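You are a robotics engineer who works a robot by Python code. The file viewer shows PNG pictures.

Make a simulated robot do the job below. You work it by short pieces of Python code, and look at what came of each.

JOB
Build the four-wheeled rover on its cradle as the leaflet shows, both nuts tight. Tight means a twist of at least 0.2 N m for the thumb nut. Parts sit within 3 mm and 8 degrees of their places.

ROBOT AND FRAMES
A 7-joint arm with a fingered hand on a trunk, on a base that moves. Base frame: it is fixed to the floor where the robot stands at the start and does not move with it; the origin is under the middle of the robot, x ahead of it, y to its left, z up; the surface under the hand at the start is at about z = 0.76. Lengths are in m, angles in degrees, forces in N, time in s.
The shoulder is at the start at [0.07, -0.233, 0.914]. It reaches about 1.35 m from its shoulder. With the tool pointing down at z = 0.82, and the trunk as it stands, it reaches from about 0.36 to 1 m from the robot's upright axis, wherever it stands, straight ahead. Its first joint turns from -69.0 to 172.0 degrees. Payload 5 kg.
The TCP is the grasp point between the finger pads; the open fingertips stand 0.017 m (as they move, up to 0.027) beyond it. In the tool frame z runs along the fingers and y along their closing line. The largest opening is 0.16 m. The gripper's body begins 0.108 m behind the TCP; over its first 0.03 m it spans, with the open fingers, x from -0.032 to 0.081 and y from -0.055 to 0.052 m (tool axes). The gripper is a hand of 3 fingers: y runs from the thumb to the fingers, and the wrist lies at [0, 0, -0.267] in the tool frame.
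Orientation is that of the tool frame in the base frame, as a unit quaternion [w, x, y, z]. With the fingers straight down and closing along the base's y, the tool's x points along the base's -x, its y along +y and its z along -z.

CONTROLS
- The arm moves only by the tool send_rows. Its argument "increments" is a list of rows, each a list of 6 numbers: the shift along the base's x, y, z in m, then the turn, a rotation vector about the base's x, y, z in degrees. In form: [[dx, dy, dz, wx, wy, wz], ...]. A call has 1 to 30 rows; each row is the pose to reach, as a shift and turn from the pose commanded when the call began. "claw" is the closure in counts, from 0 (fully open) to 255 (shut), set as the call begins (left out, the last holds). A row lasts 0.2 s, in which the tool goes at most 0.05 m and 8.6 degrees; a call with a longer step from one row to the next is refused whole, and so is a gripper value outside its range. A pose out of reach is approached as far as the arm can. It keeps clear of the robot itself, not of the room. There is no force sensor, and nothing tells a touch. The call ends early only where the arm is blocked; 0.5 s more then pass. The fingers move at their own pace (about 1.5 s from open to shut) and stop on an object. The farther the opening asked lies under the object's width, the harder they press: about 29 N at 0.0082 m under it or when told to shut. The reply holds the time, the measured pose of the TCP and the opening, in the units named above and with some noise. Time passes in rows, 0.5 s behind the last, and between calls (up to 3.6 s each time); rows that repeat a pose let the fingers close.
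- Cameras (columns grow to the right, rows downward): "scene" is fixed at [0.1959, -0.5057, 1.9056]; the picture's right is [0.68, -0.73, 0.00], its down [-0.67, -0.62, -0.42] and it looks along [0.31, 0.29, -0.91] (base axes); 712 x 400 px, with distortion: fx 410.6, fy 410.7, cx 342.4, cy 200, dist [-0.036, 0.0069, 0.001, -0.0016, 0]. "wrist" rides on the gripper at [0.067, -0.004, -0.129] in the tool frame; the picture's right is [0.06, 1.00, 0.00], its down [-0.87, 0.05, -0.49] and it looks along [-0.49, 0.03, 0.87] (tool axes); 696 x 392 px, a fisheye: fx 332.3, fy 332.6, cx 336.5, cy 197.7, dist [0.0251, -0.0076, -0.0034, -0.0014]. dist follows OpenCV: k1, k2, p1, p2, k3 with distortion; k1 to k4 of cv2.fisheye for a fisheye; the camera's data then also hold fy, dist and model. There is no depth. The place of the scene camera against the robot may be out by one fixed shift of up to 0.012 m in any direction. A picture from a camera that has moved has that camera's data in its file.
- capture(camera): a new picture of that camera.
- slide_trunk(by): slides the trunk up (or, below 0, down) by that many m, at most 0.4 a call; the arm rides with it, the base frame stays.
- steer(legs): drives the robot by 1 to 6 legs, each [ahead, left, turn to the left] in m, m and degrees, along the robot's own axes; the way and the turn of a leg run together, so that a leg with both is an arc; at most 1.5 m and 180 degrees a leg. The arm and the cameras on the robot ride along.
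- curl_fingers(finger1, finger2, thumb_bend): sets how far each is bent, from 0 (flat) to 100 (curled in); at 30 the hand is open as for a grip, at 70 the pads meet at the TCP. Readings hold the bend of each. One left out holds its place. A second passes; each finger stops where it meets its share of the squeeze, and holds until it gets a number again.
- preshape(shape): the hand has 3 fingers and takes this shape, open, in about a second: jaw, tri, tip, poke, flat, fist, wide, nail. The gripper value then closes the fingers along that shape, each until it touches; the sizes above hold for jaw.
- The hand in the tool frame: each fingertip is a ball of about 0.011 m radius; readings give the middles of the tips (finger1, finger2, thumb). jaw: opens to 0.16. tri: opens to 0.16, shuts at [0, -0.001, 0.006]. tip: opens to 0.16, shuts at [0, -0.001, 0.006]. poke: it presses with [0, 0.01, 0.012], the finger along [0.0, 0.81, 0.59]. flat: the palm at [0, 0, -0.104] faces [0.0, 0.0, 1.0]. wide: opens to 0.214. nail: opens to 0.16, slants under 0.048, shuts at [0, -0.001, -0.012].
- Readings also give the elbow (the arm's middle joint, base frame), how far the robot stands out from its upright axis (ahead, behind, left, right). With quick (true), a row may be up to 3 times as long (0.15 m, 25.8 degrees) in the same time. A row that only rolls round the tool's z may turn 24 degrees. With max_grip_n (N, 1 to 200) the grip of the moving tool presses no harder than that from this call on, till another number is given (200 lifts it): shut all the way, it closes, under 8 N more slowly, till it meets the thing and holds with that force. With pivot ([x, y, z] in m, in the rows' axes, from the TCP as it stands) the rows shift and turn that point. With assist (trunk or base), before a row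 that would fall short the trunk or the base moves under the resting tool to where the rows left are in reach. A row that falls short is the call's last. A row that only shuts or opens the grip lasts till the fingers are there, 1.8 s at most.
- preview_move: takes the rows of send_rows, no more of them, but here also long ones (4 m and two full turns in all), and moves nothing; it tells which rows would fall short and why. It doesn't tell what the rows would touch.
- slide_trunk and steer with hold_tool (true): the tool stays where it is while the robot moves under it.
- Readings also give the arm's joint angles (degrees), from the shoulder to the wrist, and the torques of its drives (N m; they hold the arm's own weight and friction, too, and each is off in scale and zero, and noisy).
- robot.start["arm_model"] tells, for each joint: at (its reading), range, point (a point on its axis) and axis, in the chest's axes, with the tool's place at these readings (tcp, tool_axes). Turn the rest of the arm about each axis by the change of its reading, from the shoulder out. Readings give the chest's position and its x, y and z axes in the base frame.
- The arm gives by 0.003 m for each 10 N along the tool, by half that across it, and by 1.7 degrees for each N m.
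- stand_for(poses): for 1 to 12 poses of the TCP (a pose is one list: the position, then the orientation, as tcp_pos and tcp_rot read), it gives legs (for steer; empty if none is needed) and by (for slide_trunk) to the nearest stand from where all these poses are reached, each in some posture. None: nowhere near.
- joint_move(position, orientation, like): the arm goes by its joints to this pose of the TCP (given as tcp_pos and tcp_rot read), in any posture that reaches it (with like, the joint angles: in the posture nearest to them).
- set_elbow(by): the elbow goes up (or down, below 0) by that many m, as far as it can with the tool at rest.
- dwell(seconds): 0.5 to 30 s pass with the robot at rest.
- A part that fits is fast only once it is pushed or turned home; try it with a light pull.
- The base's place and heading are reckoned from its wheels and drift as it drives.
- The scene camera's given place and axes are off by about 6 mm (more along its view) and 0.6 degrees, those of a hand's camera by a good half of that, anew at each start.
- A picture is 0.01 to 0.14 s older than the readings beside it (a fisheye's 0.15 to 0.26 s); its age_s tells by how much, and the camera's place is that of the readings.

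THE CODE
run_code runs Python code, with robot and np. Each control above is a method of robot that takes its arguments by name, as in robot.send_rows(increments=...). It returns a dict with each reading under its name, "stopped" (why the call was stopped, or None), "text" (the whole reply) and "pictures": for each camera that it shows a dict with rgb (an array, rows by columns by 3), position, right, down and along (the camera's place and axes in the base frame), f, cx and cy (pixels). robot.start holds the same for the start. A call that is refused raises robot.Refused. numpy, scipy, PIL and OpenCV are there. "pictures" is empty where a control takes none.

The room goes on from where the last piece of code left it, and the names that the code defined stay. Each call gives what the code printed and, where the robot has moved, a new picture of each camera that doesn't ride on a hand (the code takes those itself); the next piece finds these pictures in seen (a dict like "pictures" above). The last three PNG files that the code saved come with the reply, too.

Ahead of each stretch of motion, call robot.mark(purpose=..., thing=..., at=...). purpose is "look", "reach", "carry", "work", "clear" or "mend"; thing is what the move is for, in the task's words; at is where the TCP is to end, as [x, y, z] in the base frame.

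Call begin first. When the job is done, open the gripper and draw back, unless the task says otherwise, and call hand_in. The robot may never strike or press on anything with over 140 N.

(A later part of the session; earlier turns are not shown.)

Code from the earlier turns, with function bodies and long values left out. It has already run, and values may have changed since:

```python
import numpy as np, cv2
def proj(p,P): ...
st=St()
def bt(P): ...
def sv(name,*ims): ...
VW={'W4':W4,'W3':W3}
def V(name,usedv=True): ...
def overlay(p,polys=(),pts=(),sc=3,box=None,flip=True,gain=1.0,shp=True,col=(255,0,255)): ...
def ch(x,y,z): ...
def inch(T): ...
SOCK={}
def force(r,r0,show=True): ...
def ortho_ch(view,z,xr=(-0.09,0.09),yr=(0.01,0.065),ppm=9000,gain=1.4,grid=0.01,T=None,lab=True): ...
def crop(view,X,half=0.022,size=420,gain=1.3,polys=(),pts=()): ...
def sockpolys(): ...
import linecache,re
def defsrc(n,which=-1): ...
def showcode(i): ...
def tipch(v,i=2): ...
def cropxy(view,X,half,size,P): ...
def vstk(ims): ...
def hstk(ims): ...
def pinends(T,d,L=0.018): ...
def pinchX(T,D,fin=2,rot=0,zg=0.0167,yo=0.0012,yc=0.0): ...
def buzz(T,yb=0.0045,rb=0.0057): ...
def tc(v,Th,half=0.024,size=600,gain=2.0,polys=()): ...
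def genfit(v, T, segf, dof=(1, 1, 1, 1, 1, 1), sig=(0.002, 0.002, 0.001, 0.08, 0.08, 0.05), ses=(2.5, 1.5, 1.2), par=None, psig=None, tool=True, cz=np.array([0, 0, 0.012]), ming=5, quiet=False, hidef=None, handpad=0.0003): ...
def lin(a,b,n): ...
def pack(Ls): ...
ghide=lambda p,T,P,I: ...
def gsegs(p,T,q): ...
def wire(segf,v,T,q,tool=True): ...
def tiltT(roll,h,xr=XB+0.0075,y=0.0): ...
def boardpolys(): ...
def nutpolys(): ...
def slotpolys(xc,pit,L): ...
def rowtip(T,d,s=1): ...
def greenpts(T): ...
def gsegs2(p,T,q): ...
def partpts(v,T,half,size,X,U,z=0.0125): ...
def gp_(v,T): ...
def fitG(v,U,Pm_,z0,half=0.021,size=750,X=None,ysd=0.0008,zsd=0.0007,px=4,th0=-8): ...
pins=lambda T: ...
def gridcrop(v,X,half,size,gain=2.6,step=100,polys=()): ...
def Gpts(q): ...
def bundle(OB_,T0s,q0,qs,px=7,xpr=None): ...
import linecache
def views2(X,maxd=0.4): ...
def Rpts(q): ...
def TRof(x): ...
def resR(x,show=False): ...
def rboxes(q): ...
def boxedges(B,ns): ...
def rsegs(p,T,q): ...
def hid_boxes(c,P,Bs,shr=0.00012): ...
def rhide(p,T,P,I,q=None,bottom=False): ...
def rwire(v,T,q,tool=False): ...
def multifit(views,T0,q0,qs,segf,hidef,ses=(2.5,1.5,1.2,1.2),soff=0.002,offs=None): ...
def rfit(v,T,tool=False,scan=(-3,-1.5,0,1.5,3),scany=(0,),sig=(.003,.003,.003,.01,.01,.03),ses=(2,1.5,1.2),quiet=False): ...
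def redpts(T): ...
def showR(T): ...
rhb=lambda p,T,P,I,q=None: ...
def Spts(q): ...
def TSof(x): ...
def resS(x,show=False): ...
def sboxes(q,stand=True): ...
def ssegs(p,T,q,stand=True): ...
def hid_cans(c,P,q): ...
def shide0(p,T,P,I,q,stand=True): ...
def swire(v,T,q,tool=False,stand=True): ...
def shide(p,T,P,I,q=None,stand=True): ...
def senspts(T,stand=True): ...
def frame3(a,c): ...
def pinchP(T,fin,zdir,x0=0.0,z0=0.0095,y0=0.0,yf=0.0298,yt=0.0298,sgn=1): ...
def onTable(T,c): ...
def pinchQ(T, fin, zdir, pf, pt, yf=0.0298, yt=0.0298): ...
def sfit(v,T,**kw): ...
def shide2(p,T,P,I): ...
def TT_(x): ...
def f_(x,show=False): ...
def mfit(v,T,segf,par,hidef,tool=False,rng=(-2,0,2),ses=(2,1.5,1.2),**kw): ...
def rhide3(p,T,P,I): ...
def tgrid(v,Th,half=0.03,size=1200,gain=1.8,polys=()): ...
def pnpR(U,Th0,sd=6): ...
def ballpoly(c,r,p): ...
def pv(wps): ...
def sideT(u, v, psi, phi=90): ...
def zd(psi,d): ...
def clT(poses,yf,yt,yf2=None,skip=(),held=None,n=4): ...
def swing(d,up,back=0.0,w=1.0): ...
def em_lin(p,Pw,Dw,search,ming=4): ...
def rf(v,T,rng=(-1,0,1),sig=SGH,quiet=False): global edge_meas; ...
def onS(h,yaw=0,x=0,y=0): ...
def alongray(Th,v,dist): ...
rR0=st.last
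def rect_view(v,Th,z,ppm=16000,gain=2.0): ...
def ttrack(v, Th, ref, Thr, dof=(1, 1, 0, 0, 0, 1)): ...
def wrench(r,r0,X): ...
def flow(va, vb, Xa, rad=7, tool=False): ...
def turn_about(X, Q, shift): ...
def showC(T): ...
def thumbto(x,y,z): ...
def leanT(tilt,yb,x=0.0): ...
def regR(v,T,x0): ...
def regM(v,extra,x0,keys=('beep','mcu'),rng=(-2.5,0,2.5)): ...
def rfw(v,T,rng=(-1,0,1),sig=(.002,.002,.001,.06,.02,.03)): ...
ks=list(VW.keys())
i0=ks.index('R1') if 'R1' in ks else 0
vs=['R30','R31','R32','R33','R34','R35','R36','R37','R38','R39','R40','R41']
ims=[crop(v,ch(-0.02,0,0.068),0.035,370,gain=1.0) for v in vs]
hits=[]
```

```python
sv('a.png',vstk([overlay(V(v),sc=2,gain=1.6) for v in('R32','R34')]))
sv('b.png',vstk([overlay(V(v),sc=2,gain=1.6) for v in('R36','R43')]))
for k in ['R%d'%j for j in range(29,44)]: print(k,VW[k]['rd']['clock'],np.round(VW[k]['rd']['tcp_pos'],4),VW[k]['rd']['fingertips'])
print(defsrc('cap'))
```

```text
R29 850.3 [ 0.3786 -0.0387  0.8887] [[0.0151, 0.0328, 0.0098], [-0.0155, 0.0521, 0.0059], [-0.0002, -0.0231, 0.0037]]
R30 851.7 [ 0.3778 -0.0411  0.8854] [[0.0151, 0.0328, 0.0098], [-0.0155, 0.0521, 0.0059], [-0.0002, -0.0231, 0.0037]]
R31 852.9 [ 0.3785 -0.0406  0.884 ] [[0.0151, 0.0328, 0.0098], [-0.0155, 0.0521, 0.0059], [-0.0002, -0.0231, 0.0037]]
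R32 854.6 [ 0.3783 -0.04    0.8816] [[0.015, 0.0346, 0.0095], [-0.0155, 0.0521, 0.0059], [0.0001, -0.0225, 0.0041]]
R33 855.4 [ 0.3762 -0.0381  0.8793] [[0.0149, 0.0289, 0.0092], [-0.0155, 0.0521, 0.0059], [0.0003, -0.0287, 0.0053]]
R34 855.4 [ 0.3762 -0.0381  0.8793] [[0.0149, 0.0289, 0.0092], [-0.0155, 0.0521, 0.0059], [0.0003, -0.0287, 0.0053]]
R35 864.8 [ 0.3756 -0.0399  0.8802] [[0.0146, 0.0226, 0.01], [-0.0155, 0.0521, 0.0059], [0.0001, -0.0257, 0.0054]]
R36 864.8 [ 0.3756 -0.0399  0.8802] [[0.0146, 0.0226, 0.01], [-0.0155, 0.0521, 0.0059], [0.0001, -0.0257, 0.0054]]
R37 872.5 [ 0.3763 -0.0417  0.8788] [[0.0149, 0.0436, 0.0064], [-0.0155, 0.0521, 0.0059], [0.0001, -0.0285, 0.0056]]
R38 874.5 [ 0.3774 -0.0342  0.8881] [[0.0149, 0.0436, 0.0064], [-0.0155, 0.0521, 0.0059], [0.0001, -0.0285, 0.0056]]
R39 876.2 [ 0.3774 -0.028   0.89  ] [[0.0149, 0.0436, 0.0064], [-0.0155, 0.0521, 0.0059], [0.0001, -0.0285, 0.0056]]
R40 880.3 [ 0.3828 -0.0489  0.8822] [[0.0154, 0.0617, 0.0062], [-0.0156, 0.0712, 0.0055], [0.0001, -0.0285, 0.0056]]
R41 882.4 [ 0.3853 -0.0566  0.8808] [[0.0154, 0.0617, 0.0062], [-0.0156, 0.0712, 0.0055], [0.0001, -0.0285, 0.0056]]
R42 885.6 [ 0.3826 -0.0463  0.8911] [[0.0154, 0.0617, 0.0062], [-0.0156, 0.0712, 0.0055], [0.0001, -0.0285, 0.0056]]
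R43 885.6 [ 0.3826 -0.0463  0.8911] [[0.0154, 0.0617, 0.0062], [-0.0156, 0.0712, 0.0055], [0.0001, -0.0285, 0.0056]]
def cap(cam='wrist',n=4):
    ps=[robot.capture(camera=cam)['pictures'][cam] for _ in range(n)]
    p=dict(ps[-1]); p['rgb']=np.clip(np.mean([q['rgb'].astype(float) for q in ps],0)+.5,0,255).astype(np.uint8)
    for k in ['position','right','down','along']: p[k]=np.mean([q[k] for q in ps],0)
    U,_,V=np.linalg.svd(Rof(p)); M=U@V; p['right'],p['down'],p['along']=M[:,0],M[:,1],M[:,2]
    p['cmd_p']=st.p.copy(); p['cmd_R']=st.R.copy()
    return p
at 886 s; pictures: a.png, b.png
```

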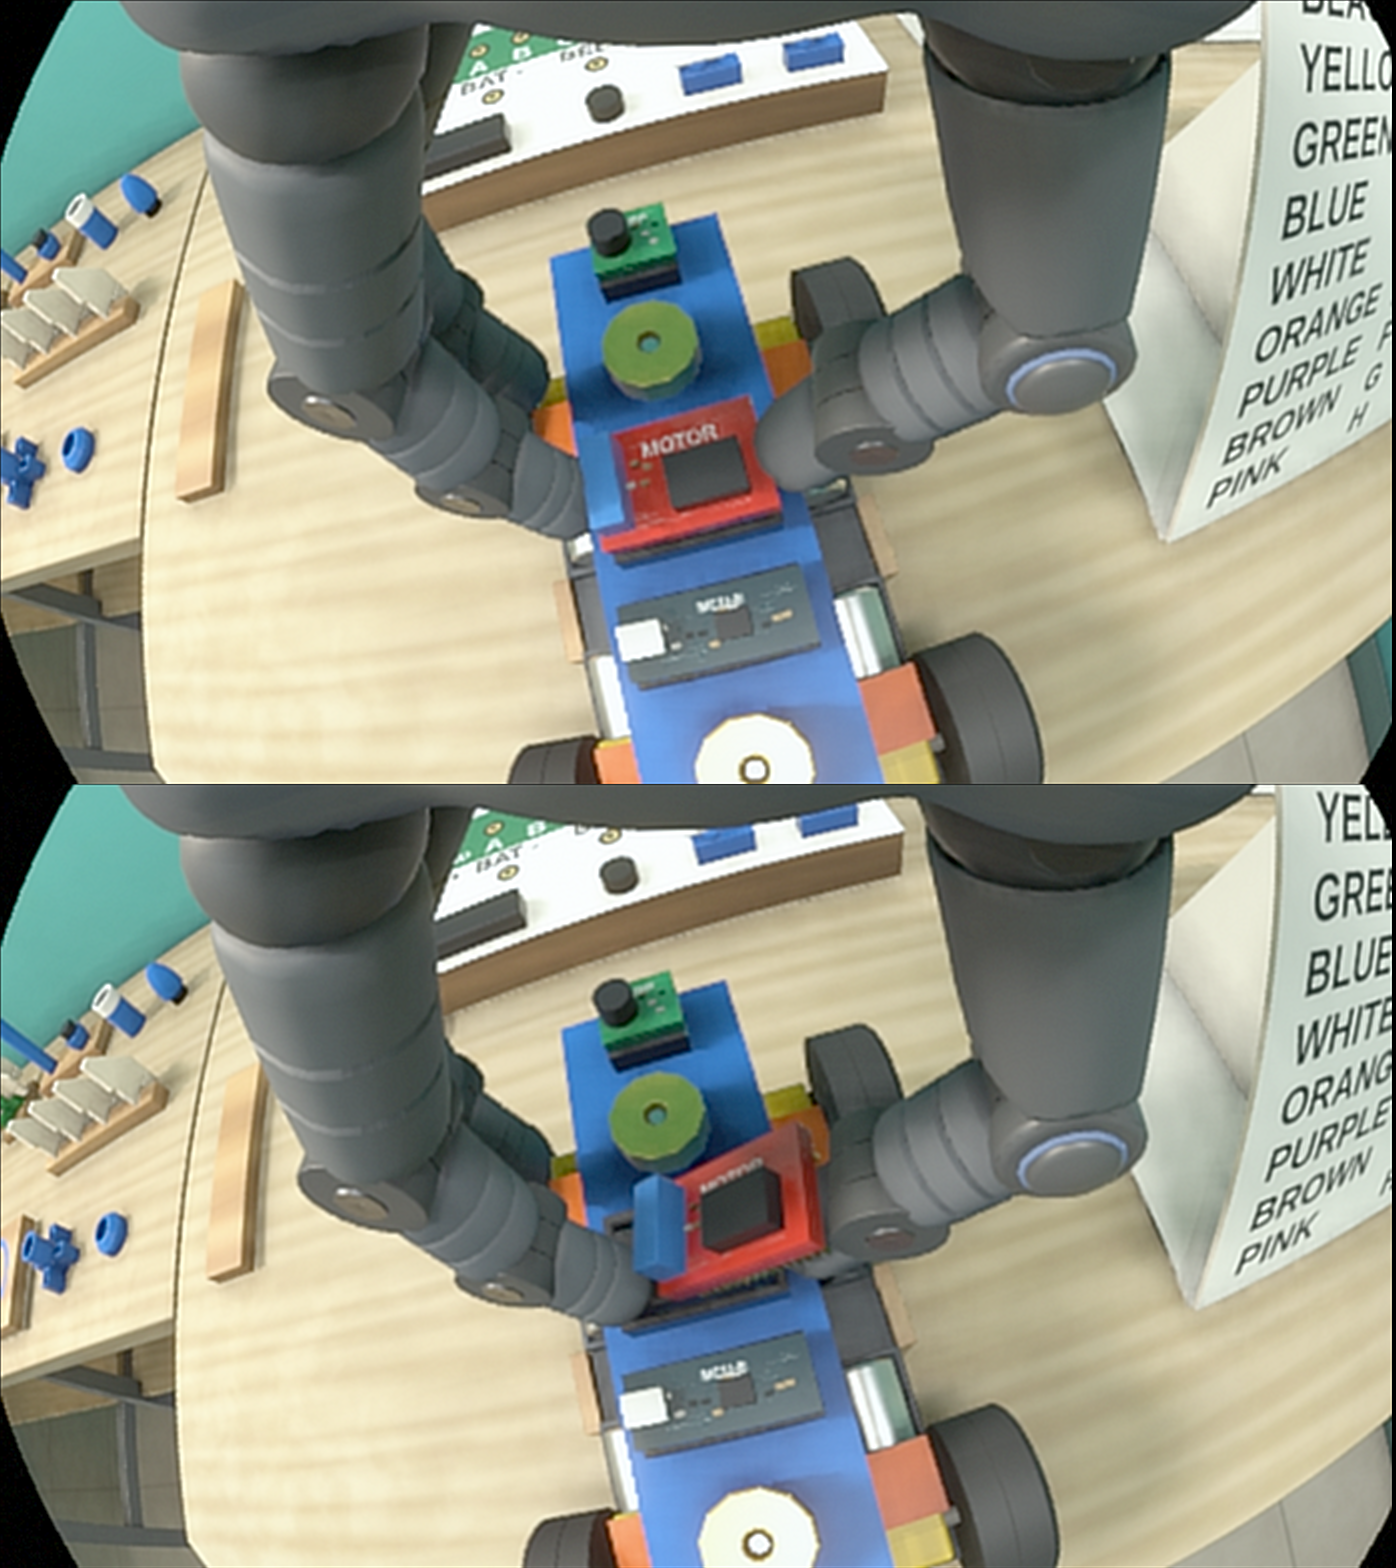

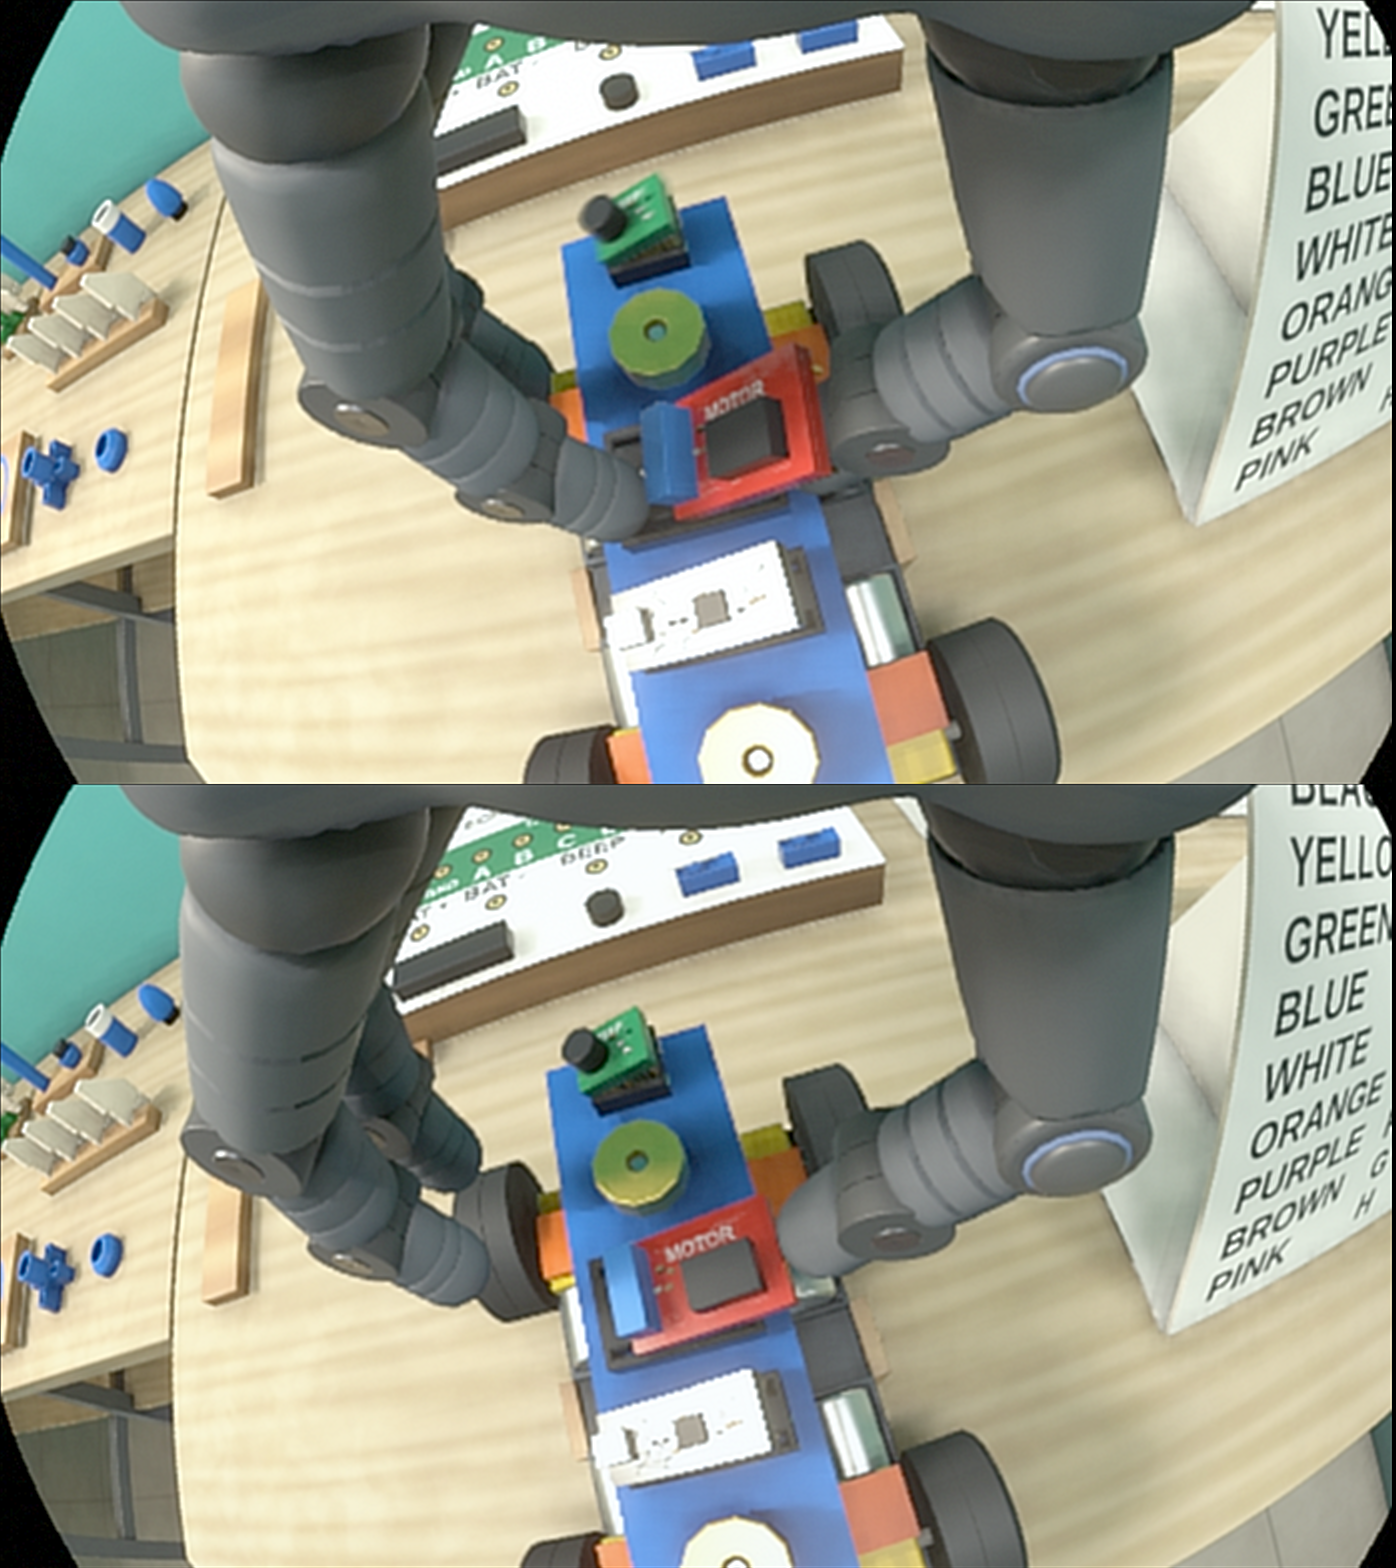

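```python
print(defsrc('ortho_ch')); print(defsrc('regb')); print(defsrc('V')); print(defsrc('nutpolys'))
for v in('R32','R35','R37'):
    print(v); [tipch(v,i) for i in range(3)]
for v in ('R29','R30','R31','R32','R33','R35','R37','R38','R40','R41','R42'):
    print(v,end=''); force(VW[v]['rd'],rR0)
```

```text
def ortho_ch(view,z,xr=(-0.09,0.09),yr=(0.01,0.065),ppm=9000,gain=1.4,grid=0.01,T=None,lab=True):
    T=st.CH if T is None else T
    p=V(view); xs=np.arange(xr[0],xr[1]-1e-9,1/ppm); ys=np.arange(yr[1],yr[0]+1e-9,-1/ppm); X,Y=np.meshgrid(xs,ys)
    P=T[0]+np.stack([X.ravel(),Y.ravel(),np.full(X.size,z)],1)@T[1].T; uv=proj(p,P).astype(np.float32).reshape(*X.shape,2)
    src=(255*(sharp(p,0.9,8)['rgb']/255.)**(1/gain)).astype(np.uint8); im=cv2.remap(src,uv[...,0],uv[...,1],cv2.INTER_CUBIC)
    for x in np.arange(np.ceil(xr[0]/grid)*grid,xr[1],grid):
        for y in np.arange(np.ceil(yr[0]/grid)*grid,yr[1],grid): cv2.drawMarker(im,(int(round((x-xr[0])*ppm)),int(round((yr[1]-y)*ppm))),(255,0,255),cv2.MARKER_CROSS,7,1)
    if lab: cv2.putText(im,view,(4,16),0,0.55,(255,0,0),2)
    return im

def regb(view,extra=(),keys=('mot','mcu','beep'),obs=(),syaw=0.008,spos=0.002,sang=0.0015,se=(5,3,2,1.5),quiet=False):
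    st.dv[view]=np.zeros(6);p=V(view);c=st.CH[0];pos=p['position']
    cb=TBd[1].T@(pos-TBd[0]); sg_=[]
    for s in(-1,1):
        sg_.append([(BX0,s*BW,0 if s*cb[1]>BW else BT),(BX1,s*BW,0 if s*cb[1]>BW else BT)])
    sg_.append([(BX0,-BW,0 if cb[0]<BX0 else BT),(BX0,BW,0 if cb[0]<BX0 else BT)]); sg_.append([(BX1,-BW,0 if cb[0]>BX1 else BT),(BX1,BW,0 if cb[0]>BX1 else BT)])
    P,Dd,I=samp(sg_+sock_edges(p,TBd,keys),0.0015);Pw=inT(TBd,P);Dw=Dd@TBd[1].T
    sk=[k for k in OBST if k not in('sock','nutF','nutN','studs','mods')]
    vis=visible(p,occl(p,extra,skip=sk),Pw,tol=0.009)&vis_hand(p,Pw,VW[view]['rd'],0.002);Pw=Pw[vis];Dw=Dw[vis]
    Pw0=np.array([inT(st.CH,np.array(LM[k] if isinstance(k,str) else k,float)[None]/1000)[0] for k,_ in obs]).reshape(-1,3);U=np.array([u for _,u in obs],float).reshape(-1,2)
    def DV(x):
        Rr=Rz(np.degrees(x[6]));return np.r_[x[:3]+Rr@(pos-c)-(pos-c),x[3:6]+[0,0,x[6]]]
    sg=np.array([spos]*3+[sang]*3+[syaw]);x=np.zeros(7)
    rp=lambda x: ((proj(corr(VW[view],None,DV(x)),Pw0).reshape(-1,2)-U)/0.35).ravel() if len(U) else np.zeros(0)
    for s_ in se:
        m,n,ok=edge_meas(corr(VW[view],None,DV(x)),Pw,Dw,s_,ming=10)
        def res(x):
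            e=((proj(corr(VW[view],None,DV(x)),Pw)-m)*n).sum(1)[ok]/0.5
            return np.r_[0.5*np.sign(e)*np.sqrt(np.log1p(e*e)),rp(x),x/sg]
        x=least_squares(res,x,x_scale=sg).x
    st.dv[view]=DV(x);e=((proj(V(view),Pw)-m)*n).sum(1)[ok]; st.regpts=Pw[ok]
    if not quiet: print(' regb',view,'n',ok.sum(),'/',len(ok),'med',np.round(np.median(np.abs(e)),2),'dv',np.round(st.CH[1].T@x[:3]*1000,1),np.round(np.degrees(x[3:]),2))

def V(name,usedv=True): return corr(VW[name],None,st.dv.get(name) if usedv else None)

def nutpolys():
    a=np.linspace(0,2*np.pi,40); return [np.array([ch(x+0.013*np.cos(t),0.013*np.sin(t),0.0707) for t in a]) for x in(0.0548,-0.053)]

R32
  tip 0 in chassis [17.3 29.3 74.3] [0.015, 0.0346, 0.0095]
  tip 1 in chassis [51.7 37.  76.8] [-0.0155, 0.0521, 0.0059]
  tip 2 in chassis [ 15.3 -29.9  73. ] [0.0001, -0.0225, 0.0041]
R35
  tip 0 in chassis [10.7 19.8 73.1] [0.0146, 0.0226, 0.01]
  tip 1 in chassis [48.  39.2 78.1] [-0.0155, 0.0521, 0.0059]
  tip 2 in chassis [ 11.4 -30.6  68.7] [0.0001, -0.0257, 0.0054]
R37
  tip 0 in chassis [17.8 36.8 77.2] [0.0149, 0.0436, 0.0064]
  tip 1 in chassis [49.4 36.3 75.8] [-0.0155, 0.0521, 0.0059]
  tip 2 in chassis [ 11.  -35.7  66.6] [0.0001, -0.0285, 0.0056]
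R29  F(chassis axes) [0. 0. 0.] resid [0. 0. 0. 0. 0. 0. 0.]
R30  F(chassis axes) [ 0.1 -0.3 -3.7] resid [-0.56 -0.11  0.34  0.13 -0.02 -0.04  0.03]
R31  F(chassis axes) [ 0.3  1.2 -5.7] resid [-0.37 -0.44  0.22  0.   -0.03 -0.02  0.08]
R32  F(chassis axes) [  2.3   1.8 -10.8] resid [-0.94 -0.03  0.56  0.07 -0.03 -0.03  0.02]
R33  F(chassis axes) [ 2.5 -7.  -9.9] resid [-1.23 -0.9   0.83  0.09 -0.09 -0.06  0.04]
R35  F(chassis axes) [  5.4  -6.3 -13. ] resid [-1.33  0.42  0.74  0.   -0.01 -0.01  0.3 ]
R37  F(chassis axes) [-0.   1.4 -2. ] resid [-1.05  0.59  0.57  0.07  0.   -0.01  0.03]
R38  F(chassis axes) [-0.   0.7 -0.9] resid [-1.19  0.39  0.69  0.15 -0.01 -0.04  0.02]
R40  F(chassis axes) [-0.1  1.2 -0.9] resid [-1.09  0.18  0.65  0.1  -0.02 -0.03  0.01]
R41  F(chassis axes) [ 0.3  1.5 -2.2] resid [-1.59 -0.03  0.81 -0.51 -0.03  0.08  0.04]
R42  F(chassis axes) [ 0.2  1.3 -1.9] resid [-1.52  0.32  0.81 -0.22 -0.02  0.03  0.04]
at 886 s; pictures: none, as the robot has not moved
```

```python
ims=[]
for v in('R29','R32','R37','R43'):
    ims.append(hstk([ortho_ch(v,0.0707,(0.037,0.073),(-0.018,0.018),ppm=10000,gain=1.4,grid=0.005),ortho_ch(v,0.0707,(-0.071,-0.035),(-0.018,0.018),ppm=10000,gain=0.7,grid=0.005)]))
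sv('a.png',vstk([hstk(ims[:2]),hstk(ims[2:])]))
ims=[ortho_ch(v,0.035,(-0.075,0.105),(-0.085,0.085),ppm=4000,gain=1.7,grid=0.01) for v in('R29','R32','R37','R43')]
sv('b.png',vstk([hstk(ims[:2]),hstk(ims[2:])]))
```

```text
at 886 s; pictures: a.png, b.png
```

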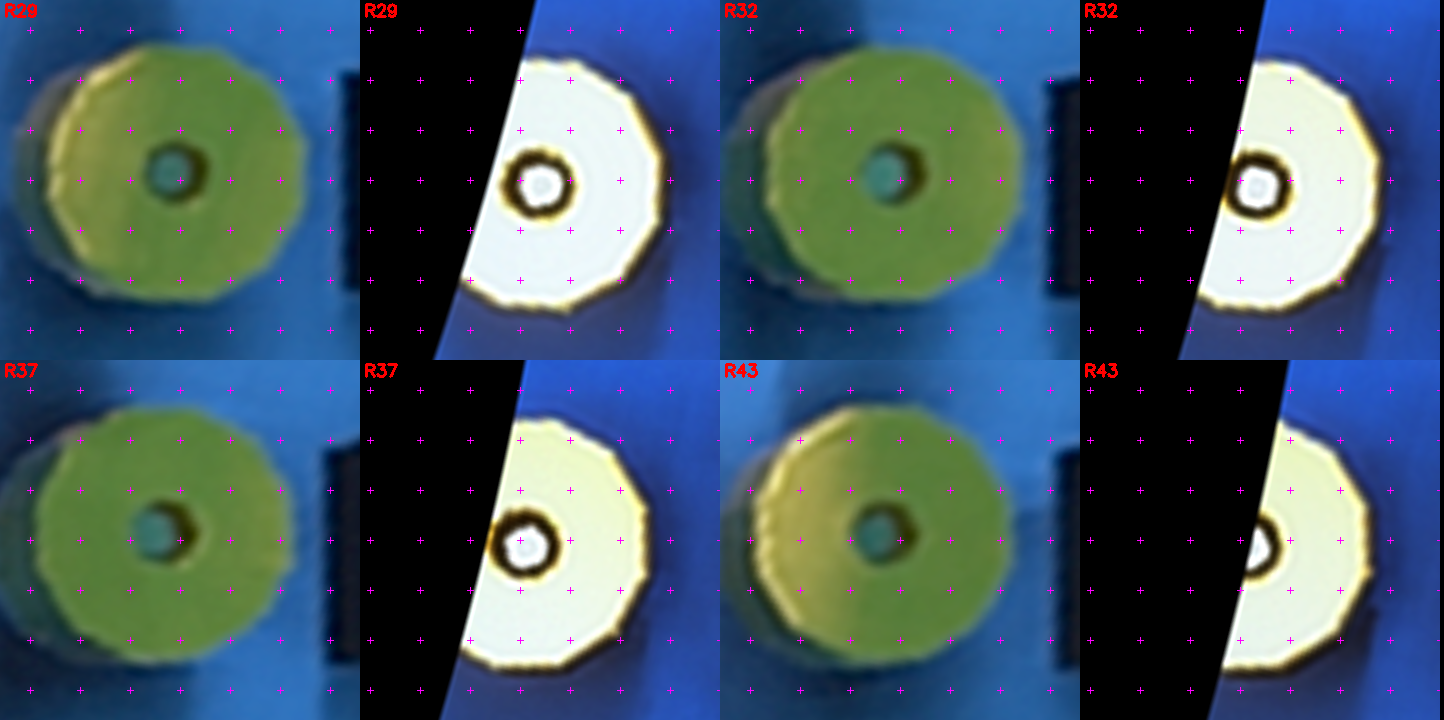

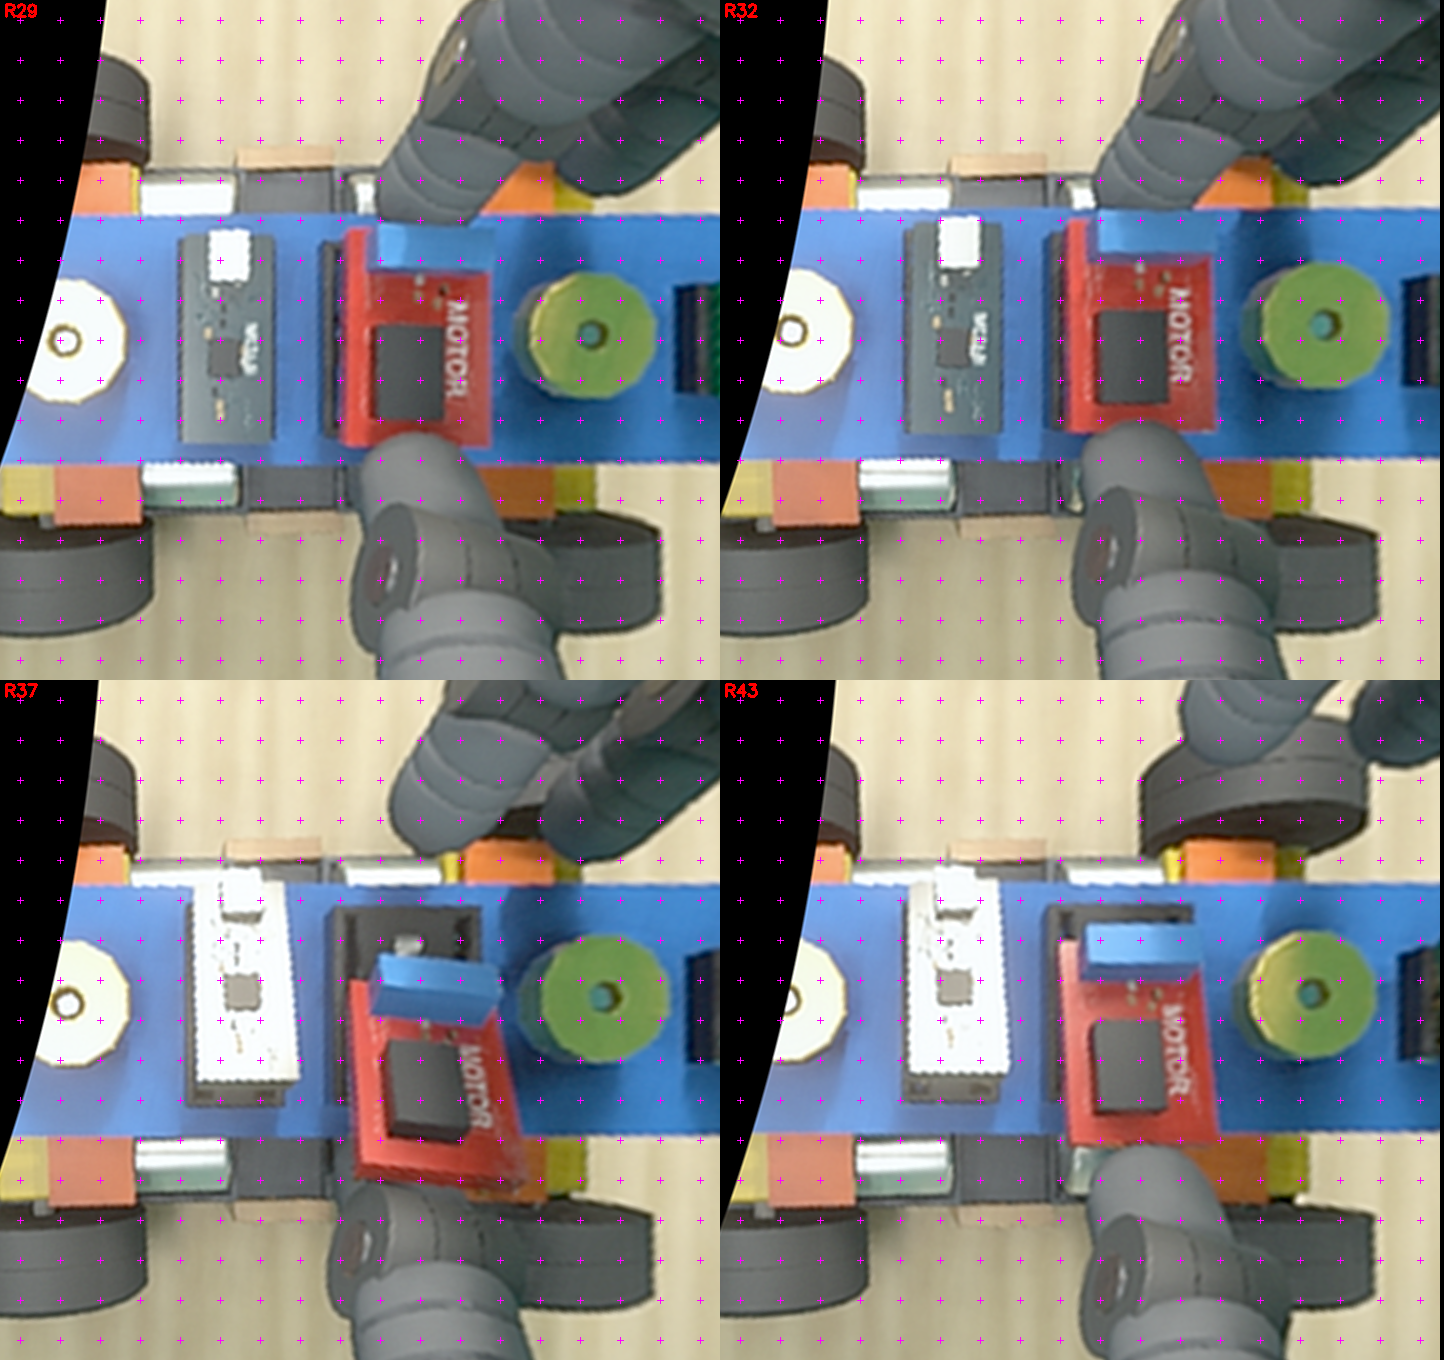

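```python
from scipy.ndimage import map_coordinates
def nutang(v,x0,arange=(0,360),chan=None):
    p=V(v); im=p['rgb'].astype(float); g=im[...,0]-0.0*im[...,2]
    A=np.radians(np.arange(arange[0],arange[1],1.5)); rr=np.arange(0.009,0.017,0.00005); c=np.array([x0,0.0])
    for it in range(3):
        P=np.array([[ch(c[0]+r*np.cos(a),c[1]+r*np.sin(a),0.0707) for r in rr] for a in A]).reshape(-1,3); uv=proj(p,P)
        s=map_coordinates(g,[uv[:,1],uv[:,0]],order=3,mode='nearest').reshape(len(A),len(rr)); ins=((uv[:,0]>2)&(uv[:,0]<693)&(uv[:,1]>2)&(uv[:,1]<389)).reshape(len(A),len(rr)).all(1)
        d=-np.gradient(s,axis=1); k=d.argmax(1); R_=rr[k]; ok=ins&(k>3)&(k<len(rr)-4)
        M=np.c_[np.ones(len(A)),np.cos(A),np.sin(A),np.cos(2*A),np.sin(2*A),np.cos(12*A),np.sin(12*A)]
        W=np.c_[np.zeros((2,3)),np.eye(2)*3,np.zeros((2,2))]
        co=np.linalg.lstsq(np.r_[M[ok],W],np.r_[R_[ok],0,0],rcond=None)[0]; c=c+co[1:3]
    return np.round(c*1000,2),round(co[0]*1000,2),round(np.degrees(np.arctan2(co[6],co[5]))/12,2),round(np.hypot(co[5],co[6])*1000,3)
for v in('R28','R29','R30','R31','R32','R35','R36','R37','R38','R39','R40','R41','R42','R43'):
    print(v,np.round(inch((V(v)['position'],np.eye(3)))[0],1),nutang(v,-0.053,(-100,75)),nutang(v,0.0548,(-100,100)))
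```

```text
R28 [-40.4   6.4 225.4] (array([-53.67,  -0.2 ]), np.float64(12.55), np.float64(11.49), np.float64(0.147)) (array([54.46,  0.82]), np.float64(12.93), np.float64(13.86), np.float64(0.139))
R29 [-27.6  -1.8 229.6] (array([-53.52,  -0.21]), np.float64(12.65), np.float64(11.91), np.float64(0.181)) (array([54.73,  0.76]), np.float64(12.95), np.float64(13.3), np.float64(0.197))
R30 [-37.1  -7.9 223.9] (array([-53.64,  -0.25]), np.float64(12.58), np.float64(12.11), np.float64(0.207)) (array([54.78,  0.75]), np.float64(12.85), np.float64(13.26), np.float64(0.142))
R31 [-37.2  -7.4 222.7] (array([-53.62,  -0.29]), np.float64(12.53), np.float64(12.26), np.float64(0.197)) (array([54.49,  0.79]), np.float64(12.94), np.float64(12.69), np.float64(0.125))
R32 [-37.1 -12.6 219.2] (array([-53.59,  -0.41]), np.float64(12.5), np.float64(12.03), np.float64(0.163)) (array([54.64,  0.72]), np.float64(12.84), np.float64(13.34), np.float64(0.128))
R35 [-38.8 -20.1 218. ] (array([-54.93,  -0.28]), np.float64(12.63), np.float64(-14.83), np.float64(0.176)) (array([53.38,  0.85]), np.float64(13.03), np.float64(-13.71), np.float64(0.159))
R36 [-38.8 -20.1 218. ] (array([-54.94,  -0.26]), np.float64(12.62), np.float64(-14.75), np.float64(0.172)) (array([53.34,  0.81]), np.float64(13.04), np.float64(-14.17), np.float64(0.142))
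R37 [-39.6 -19.4 215.8] (array([-54.79,  -0.26]), np.float64(12.57), np.float64(-13.54), np.float64(0.207)) (array([53.22,  0.69]), np.float64(13.12), np.float64(-12.68), np.float64(0.14))
R38 [-37.9 -12.6 224.4] (array([-54.77,  -0.16]), np.float64(12.57), np.float64(-14.2), np.float64(0.141)) (array([53.51,  0.76]), np.float64(12.91), np.float64(-13.6), np.float64(0.191))
R39 [-35.6  -4.7 226.2] (array([-54.72,  -0.21]), np.float64(12.57), np.float64(-13.79), np.float64(0.178)) (array([53.52,  0.78]), np.float64(12.9), np.float64(-13.19), np.float64(0.154))
R40 [-33.7 -25.7 218.6] (array([-54.87,  -0.23]), np.float64(12.81), np.float64(-13.66), np.float64(0.193)) (array([53.05,  0.55]), np.float64(13.3), np.float64(-12.89), np.float64(0.178))
R41 [-33.8 -33.8 219.8] (array([-55.11,  -0.14]), np.float64(12.99), np.float64(-13.22), np.float64(0.16)) (array([52.71,  0.41]), np.float64(13.53), np.float64(-12.59), np.float64(0.144))
R42 [-34.3 -25.6 228.3] (array([-54.76,  -0.3 ]), np.float64(12.7), np.float64(-13.6), np.float64(0.174)) (array([53.26,  0.61]), np.float64(13.11), np.float64(-12.03), np.float64(0.094))
R43 [-34.3 -25.6 228.3] (array([-54.77,  -0.3 ]), np.float64(12.7), np.float64(-13.5), np.float64(0.172)) (array([53.2,  0.6]), np.float64(13.13), np.float64(-14.03), np.float64(0.103))
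at 886 s; pictures: none, as the robot has not moved
```

```python
def na(v):
    out=[]
    for x0,ar in((-0.053,(-180,180)),(0.0548,(-180,180))):
        try: a=nutang(v,x0,ar); out.append('%s r%.1f ang %.1f amp %.2f'%(a[0],a[1],a[2]%30,a[3]))
        except Exception as e: out.append('-')
    print(v,VW[v]['rd']['clock'] if 'rd' in VW[v] else None,' | '.join(out))
for v in ['Q22','Q24','Q26','G20','G28','G36','G39','G40','R27','R33','R34']: na(v)
# tightening strokes in the log
L=st.log; print(len(L))
idx=[i for i,r in enumerate(L) if abs(r['joint torques'][6])>0.22]
for i in idx: r=L[i]; print(i,r['clock'],r['joint angles'][6],r['joint torques'][6],r['finger_gap'],np.round(inch((np.array(r['tcp_pos']),np.eye(3)))[0],0))
```

```text
2 -30.1 0.48 0.0033 [-49.  -1.  94.]
194 465.8 167.4 0.5 0.0044 [-53.   0.  92.]
195 470.2 -156.1 0.57 0.0036 [-55.  -1.  96.]
196 474.4 166.2 0.58 0.0038 [-53.   1.  93.]
197 479.0 -156.1 0.56 0.0038 [-56.   2.  96.]
198 483.4 166.7 0.6 0.0036 [-54.   1.  91.]
199 487.5 -155.6 0.59 0.0037 [-54.   0.  94.]
200 490.1 4.5 0.61 0.0046 [-50.  -2.  88.]
201 492.4 165.7 0.5 0.0054 [-53.  -1.  88.]
202 496.6 -153.9 0.58 0.0037 [-55.  -1.  92.]
203 498.5 -91.0 0.68 0.0021 [-52.   1.  89.]
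204 500.0 -28.0 0.58 0.0026 [-50.  -1.  90.]
205 501.4 35.1 0.67 0.0012 [-52.  -2.  89.]
206 502.9 99.8 0.72 0.0041 [-54.   1.  87.]
207 504.4 165.3 0.46 0.0033 [-55.  -2.  87.]
208 505.3 166.9 0.6 0.0033 [-56.  -1.  95.]
209 509.2 -81.0 0.59 0.0334 [-54.   0.  78.]
210 510.4 -80.8 0.48 0.0195 [-53.   0.  80.]
211 511.2 -81.1 0.5 0.0159 [-51.   1.  83.]
212 512.7 -56.3 0.88 0.0169 [-51.   1.  82.]
213 514.0 -31.3 0.94 0.017 [-48.  -2.  81.]
214 514.5 -31.3 0.99 0.0171 [-48.  -2.  81.]
215 515.7 -13.9 1.17 0.0177 [-50.  -1.  81.]
216 516.5 -13.3 0.83 0.0153 [-50.  -3.  83.]
217 517.7 -8.3 0.65 0.0297 [-49.  -4. 136.]
218 524.7 -49.4 0.63 0.0753 [-79. 124.   8.]
219 526.2 -46.9 0.82 0.075 [-59. 123. -18.]
220 527.3 -46.5 0.57 0.0473 [-60. 122. -19.]
221 529.9 -54.5 0.55 0.0497 [-58. 128.  21.]
222 535.1 13.6 0.6 0.0491 [-64.  88.  15.]
223 536.9 14.0 0.61 0.0489 [-62.  86.  17.]
224 538.8 13.7 0.56 0.0489 [-63.  80.  17.]
225 540.4 13.7 0.59 0.0461 [-63.  80.  17.]
226 541.4 13.6 0.55 0.0466 [-62.  76.  16.]
227 543.0 13.3 0.48 0.0466 [-63.  74.  17.]
228 544.7 10.4 0.7 0.0457 [-61.  70.  19.]
229 546.3 10.2 0.81 0.046 [-61.  69.  18.]
230 547.5 9.8 0.92 0.0452 [-62.  69.  19.]
231 549.2 11.0 0.6 0.0453 [-62.  72.  19.]
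232 551.4 9.5 1.07 0.0453 [-64.  69.  19.]
233 553.5 28.9 0.64 0.045 [-62.  71.  20.]
234 554.9 28.5 0.42 0.0451 [-64.  68.  21.]
235 555.8 28.3 0.45 0.045 [-64.  68.  21.]
236 557.1 28.8 0.52 0.0448 [-64.  69.  21.]
237 558.5 28.8 0.59 0.0635 [-64.  70.  20.]
238 563.0 -4.4 0.67 0.0698 [ 76. 145.  10.]
239 564.8 -4.5 0.77 0.0698 [ 96. 144. -17.]
240 566.3 -4.3 0.62 0.0464 [ 97. 146. -18.]
241 571.0 -9.7 0.63 0.045 [75. 89. 12.]
242 572.4 -9.8 0.55 0.045 [74. 88. 17.]
243 574.1 -9.9 0.59 0.045 [73. 80. 16.]
244 575.9 -10.2 0.52 0.0451 [75. 72. 17.]
245 577.3 -10.2 0.55 0.0452 [74. 71. 18.]
246 578.9 -10.0 0.66 0.0447 [72. 74. 17.]
247 580.3 -10.1 0.65 0.0539 [72. 73. 18.]
248 585.2 -38.7 0.58 0.0696 [-32. 217.   8.]
249 587.7 -34.8 0.67 0.0696 [-16. 222. -18.]
250 589.3 -35.1 0.57 0.0454 [-15. 224. -16.]
251 594.0 92.6 0.57 0.0448 [ 64. -91.  14.]
252 595.6 99.4 0.57 0.0448 [ 65. -86.  13.]
253 597.4 99.1 0.61 0.0448 [ 64. -80.  13.]
254 599.2 98.2 0.59 0.0448 [ 62. -74.  13.]
255 600.5 98.0 0.59 0.0455 [ 62. -73.  13.]
256 601.9 98.2 0.71 0.0454 [ 64. -76.  14.]
257 603.8 98.2 0.62 0.0634 [ 65. -77.  14.]
258 605.5 82.2 0.6 0.0634 [ -61. -144.   93.]
259 612.5 32.9 0.58 0.0669 [ -31. -701.   23.]
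260 615.0 30.2 0.64 0.0669 [  13. -670.    0.]
261 616.4 31.3 0.55 0.0669 [  17. -672.  -16.]
262 618.0 31.2 0.54 0.0444 [  19. -671.  -16.]
263 619.3 9.0 0.54 0.0445 [ -50. -679.   48.]
264 624.7 116.3 0.58 0.045 [-71. -89.  11.]
265 626.1 116.6 0.54 0.045 [-71. -88.  17.]
266 628.0 117.0 0.61 0.0453 [-71. -79.  16.]
267 630.2 115.6 0.59 0.0452 [-72. -74.  15.]
268 632.0 116.1 0.48 0.0456 [-71. -71.  15.]
269 633.6 115.7 0.47 0.0455 [-70. -75.  16.]
270 635.5 115.6 0.6 0.0634 [-70. -76.  16.]
271 636.8 98.0 0.58 0.0639 [ -98. -165.   73.]
272 640.1 -1.5 0.65 0.0506 [-107. -504.   -1.]
273 641.9 -1.6 0.63 0.0506 [-104. -502.  -22.]
274 642.9 -1.6 0.54 0.0508 [-105. -502.  -22.]
275 644.3 -1.6 0.61 0.0365 [-106. -502.  -22.]
276 645.4 -1.4 0.57 0.0365 [-108. -503.   17.]
277 649.4 60.9 0.56 0.0329 [-16.  -1.  87.]
278 653.3 -51.1 0.62 0.0465 [ -87. -258.   -1.]
279 655.0 -52.2 0.59 0.0466 [ -88. -263.  -22.]
280 656.1 -52.1 0.57 0.0476 [ -89. -262.  -22.]
281 657.3 -36.9 0.58 0.0481 [ -86. -254.  -22.]
282 659.4 -36.7 0.53 0.0472 [ -85. -255.  -17.]
283 663.5 -40.2 0.56 0.0469 [ -88. -247.   17.]
284 667.1 -98.3 0.63 0.0466 [-25.   7. 102.]
285 668.6 -98.2 0.63 0.0466 [-27.   4.  88.]
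286 670.2 -98.5 0.56 0.0466 [-26.   6.  83.]
287 671.4 -98.6 0.57 0.0474 [-26.   5.  85.]
288 674.7 -103.6 0.61 0.0687 [-32. -44.  99.]
289 676.6 -104.1 0.59 0.0687 [-31. -42.  94.]
290 678.1 -104.8 0.66 0.0691 [-32. -42.  91.]
291 679.4 -105.3 0.78 0.0691 [-32. -43.  88.]
292 680.6 -105.8 0.74 0.0684 [-31. -42.  88.]
293 683.0 -98.5 0.62 0.0693 [-27.   3.  77.]
294 686.1 -98.4 0.65 0.0409 [-28.   5.  82.]
295 693.4 -56.5 0.56 0.0522 [ -56. -122.    6.]
296 695.6 -57.3 0.58 0.0266 [ -57. -122.  -20.]
297 696.8 -55.0 0.54 0.0273 [ -58. -120.  -22.]
298 700.3 -54.6 0.57 0.0362 [ -58. -120.  -15.]
299 705.5 -63.2 0.62 0.0362 [97. -6. 96.]
300 707.1 -62.6 0.57 0.0362 [93. -6. 90.]
301 708.5 -62.8 0.55 0.0362 [93. -6. 88.]
302 709.5 -62.8 0.67 0.036 [95. -7. 87.]
303 712.5 -55.2 0.57 0.0418 [ 66.   5. 106.]
304 714.7 -56.6 0.7 0.0424 [66. -5. 99.]
305 716.7 -57.3 0.79 0.0418 [ 67.  -6. 101.]
306 718.3 -56.9 0.67 0.0426 [ 66.  -6. 101.]
307 720.1 -56.9 0.62 0.0428 [ 65.  -8. 104.]
308 721.3 -57.3 0.66 0.042 [ 65. -12. 105.]
309 724.4 -92.2 0.6 0.0412 [ 85.  14. 109.]
310 726.9 -87.3 0.63 0.0473 [83.  4. 82.]
311 755.2 -88.5 0.59 0.0459 [82. -8. 89.]
312 757.4 -93.9 0.63 0.0444 [ 80. -26. 113.]
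313 759.2 -94.1 0.61 0.0445 [ 81. -25. 111.]
314 760.8 -94.3 0.6 0.0441 [ 81. -24. 111.]
315 763.8 -93.9 0.56 0.0439 [ 82. -26. 118.]
316 765.2 -91.3 0.56 0.0347 [80.  1. 89.]
317 767.4 -92.4 0.6 0.0347 [82. -8. 89.]
318 770.1 -99.6 0.62 0.0345 [167.  -4.  53.]
319 772.8 -103.1 0.57 0.0345 [ 83. -25. 110.]
320 775.1 -103.2 0.55 0.0345 [ 82. -22. 102.]
321 776.5 -103.5 0.59 0.0342 [ 83. -22. 101.]
322 777.1 -103.6 0.64 0.0348 [ 84. -25.  99.]
323 777.9 -103.6 0.59 0.0338 [ 84. -25.  99.]
324 778.4 -103.7 0.6 0.0338 [ 84. -25.  99.]
325 778.8 -103.8 0.61 0.034 [ 85. -25.  99.]
326 781.0 -102.4 0.59 0.0341 [ 81. -19. 111.]
327 782.5 -103.4 0.58 0.0492 [179. -44.  79.]
328 785.8 -93.7 0.58 0.0493 [ 195. -404.    8.]
329 787.5 -93.8 0.61 0.0493 [ 198. -394.  -19.]
330 788.7 -94.0 0.63 0.0493 [ 197. -397.  -22.]
331 789.7 -94.0 0.55 0.0493 [ 196. -396.  -22.]
332 790.1 -94.1 0.54 0.0501 [ 197. -396.  -22.]
333 791.5 -94.1 0.63 0.0397 [ 197. -396.  -22.]
334 792.9 -94.1 0.58 0.0382 [ 197. -398.  -18.]
335 799.5 62.2 0.54 0.0302 [14.  0. 94.]
336 802.5 29.6 0.57 0.0558 [ 251. -164.   60.]
337 804.4 -4.8 0.59 0.0558 [ 221. -257.    8.]
338 806.2 -4.1 0.63 0.0558 [ 221. -253.  -17.]
339 807.4 -4.3 0.63 0.0558 [ 221. -255.  -18.]
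340 808.2 -4.3 0.58 0.0558 [ 221. -255.  -18.]
341 811.8 -4.6 0.55 0.0486 [ 226. -256.   -5.]
342 817.9 21.1 0.6 0.0485 [-49. 197.  -7.]
343 819.1 21.1 0.61 0.0485 [-50. 197. -12.]
344 819.5 21.1 0.55 0.0485 [-51. 196. -14.]
345 820.0 21.1 0.56 0.0484 [-50. 197. -14.]
346 821.1 21.0 0.57 0.0478 [-50. 197. -14.]
347 823.1 21.6 0.56 0.0605 [-49. 196.  -7.]
348 828.1 -42.9 0.65 0.061 [-65. 196.   4.]
349 831.0 -43.8 0.67 0.0633 [-54. 200. -16.]
350 832.0 -43.5 0.58 0.0633 [-53. 202. -19.]
351 837.1 79.2 0.56 0.0446 [-18. 134.  90.]
352 838.9 64.6 0.64 0.0446 [23. -6. 86.]
353 840.6 56.2 0.63 0.0446 [28. -6. 78.]
354 841.1 56.4 0.58 0.0446 [27. -5. 78.]
355 841.6 56.2 0.55 0.0443 [26. -5. 76.]
356 844.1 65.7 0.62 0.0609 [23. -3. 88.]
357 845.2 65.5 0.59 0.0609 [24. -4. 85.]
358 848.6 77.9 0.54 0.0436 [22. -7. 88.]
359 849.8 75.8 0.6 0.0433 [24. -8. 88.]
360 851.2 74.4 0.59 0.0432 [ 23. -10.  85.]
361 852.4 74.4 0.59 0.0432 [22. -9. 85.]
362 852.9 74.4 0.65 0.0432 [ 23. -10.  83.]
363 853.5 73.8 0.68 0.0434 [23. -9. 83.]
364 854.0 73.2 0.65 0.0434 [ 23. -10.  82.]
365 854.6 72.6 0.59 0.0434 [23. -9. 81.]
366 855.4 70.8 0.61 0.0449 [22. -7. 79.]
367 870.9 70.5 0.68 0.0368 [20. -8. 80.]
368 874.5 72.0 0.59 0.0593 [24. -3. 87.]
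369 876.2 73.0 0.54 0.0593 [25.  3. 89.]
370 880.3 70.2 0.58 0.076 [ 26. -19.  82.]
371 882.4 69.3 0.61 0.076 [ 27. -27.  80.]
372 885.1 70.6 0.6 0.0761 [ 26. -16.  90.]
at 886 s; pictures: none, as the robot has not moved
```

```python
for v in ['Q22','Q24','Q26','G20','G28','G36','G39','G40','R27','R28','R32','R33','R34','R35','R36','R37','R43']: na(v)
for i in list(range(160,180))+list(range(203,218)):
    r=L[i]; print(i,r['clock'],r['joint angles'][6],r['joint torques'][6],r['finger_gap'],np.round(inch((np.array(r['tcp_pos']),np.eye(3)))[0],0))
```

```text
Q22 678.6 [-52.36  -0.15] r12.7 ang 28.0 amp 0.16 | [54.79 -0.08] r12.5 ang 3.1 amp 0.16
Q24 680.6 [-52.34  -0.27] r12.7 ang 28.3 amp 0.17 | [54.78 -0.25] r12.5 ang 3.8 amp 0.17
Q26 686.1 [-52.26  -0.71] r12.6 ang 0.7 amp 0.15 | [55.5   0.15] r12.8 ang 4.9 amp 0.15
G20 728.7 [-48.42  -0.26] r12.9 ang 10.2 amp 0.14 | [58.36  0.8 ] r12.3 ang 12.7 amp 0.17
G28 757.9 [-51.51  -0.28] r13.1 ang 11.3 amp 0.09 | [54.82  0.3 ] r11.8 ang 3.8 amp 0.06
G36 775.6 [-50.56  -0.32] r13.1 ang 11.6 amp 0.13 | [56.42  0.87] r12.7 ang 13.8 amp 0.17
G39 779.3 [-49.65  -0.4 ] r13.0 ang 11.5 amp 0.20 | [56.79  0.8 ] r12.6 ang 13.7 amp 0.17
G40 781.5 [-50.87  -0.2 ] r13.1 ang 11.4 amp 0.20 | [56.35  0.95] r12.7 ang 14.3 amp 0.15
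R27 847.0 [-53.61  -0.33] r12.6 ang 11.8 amp 0.20 | [54.41  0.62] r13.1 ang 16.9 amp 0.19
R28 849.1 [-53.52  -0.25] r12.4 ang 11.8 amp 0.15 | [54.47  0.87] r12.9 ang 12.7 amp 0.18
R32 854.6 [-53.59  -0.43] r12.5 ang 12.0 amp 0.15 | [54.27  0.85] r13.1 ang 14.2 amp 0.18
R33 855.4 [-53.71   0.1 ] r12.4 ang 14.5 amp 0.16 | [54.16  0.66] r13.1 ang 15.2 amp 0.11
R34 855.4 [-54.5    0.13] r12.6 ang 14.8 amp 0.19 | [54.25  0.69] r13.1 ang 16.1 amp 0.22
R35 864.8 [-54.74  -0.32] r12.5 ang 15.3 amp 0.18 | [53.38  0.98] r13.0 ang 16.7 amp 0.20
R36 864.8 [-54.74  -0.3 ] r12.5 ang 15.3 amp 0.18 | [53.39  0.98] r13.0 ang 16.3 amp 0.19
R37 872.5 [-54.62  -0.3 ] r12.4 ang 16.4 amp 0.20 | [53.34  0.85] r13.1 ang 15.9 amp 0.21
R43 885.6 [-54.77  -0.3 ] r12.7 ang 16.4 amp 0.17 | [53.4   0.71] r13.0 ang 16.7 amp 0.14
160 395.1 89.1 0.56 0.011 [60. -8. 80.]
161 396.5 70.2 0.62 0.0566 [55. -2. 77.]
162 397.3 70.2 0.63 0.0147 [56. -5. 78.]
163 398.6 87.5 0.75 0.0137 [54. -4. 82.]
164 399.5 87.3 0.67 0.0147 [54. -4. 82.]
165 400.8 102.9 0.71 0.0152 [53. -5. 82.]
166 402.0 126.3 0.71 0.0152 [54. -4. 83.]
167 403.1 149.3 0.75 0.0152 [52. -2. 82.]
168 406.2 -42.5 0.58 0.0072 [56.  1. 91.]
169 407.6 -43.2 0.58 0.0106 [57.  2. 82.]
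170 409.3 -1.5 0.7 0.01 [59. -4. 78.]
171 412.1 41.8 -0.06 0.0089 [60. -2. 77.]
172 422.2 61.3 0.48 0.0097 [58. -4. 77.]
173 425.6 76.5 0.56 0.0091 [54. -3. 76.]
174 427.2 76.7 0.58 0.0081 [55. -4. 80.]
175 428.5 75.0 0.56 0.0331 [55. -2. 78.]
176 430.2 75.3 0.65 0.014 [56. -2. 83.]
177 431.1 80.3 0.79 0.0136 [56. -2. 83.]
178 432.2 80.2 0.74 0.0157 [56. -2. 82.]
179 433.6 104.8 0.9 0.0152 [56. -3. 82.]
203 498.5 -91.0 0.68 0.0021 [-52.   1.  89.]
204 500.0 -28.0 0.58 0.0026 [-50.  -1.  90.]
205 501.4 35.1 0.67 0.0012 [-52.  -2.  89.]
206 502.9 99.8 0.72 0.0041 [-54.   1.  87.]
207 504.4 165.3 0.46 0.0033 [-55.  -2.  87.]
208 505.3 166.9 0.6 0.0033 [-56.  -1.  95.]
209 509.2 -81.0 0.59 0.0334 [-54.   0.  78.]
210 510.4 -80.8 0.48 0.0195 [-53.   0.  80.]
211 511.2 -81.1 0.5 0.0159 [-51.   1.  83.]
212 512.7 -56.3 0.88 0.0169 [-51.   1.  82.]
213 514.0 -31.3 0.94 0.017 [-48.  -2.  81.]
214 514.5 -31.3 0.99 0.0171 [-48.  -2.  81.]
215 515.7 -13.9 1.17 0.0177 [-50.  -1.  81.]
216 516.5 -13.3 0.83 0.0153 [-50.  -3.  83.]
217 517.7 -8.3 0.65 0.0297 [-49.  -4. 136.]
at 886 s; pictures: none, as the robot has not moved
```

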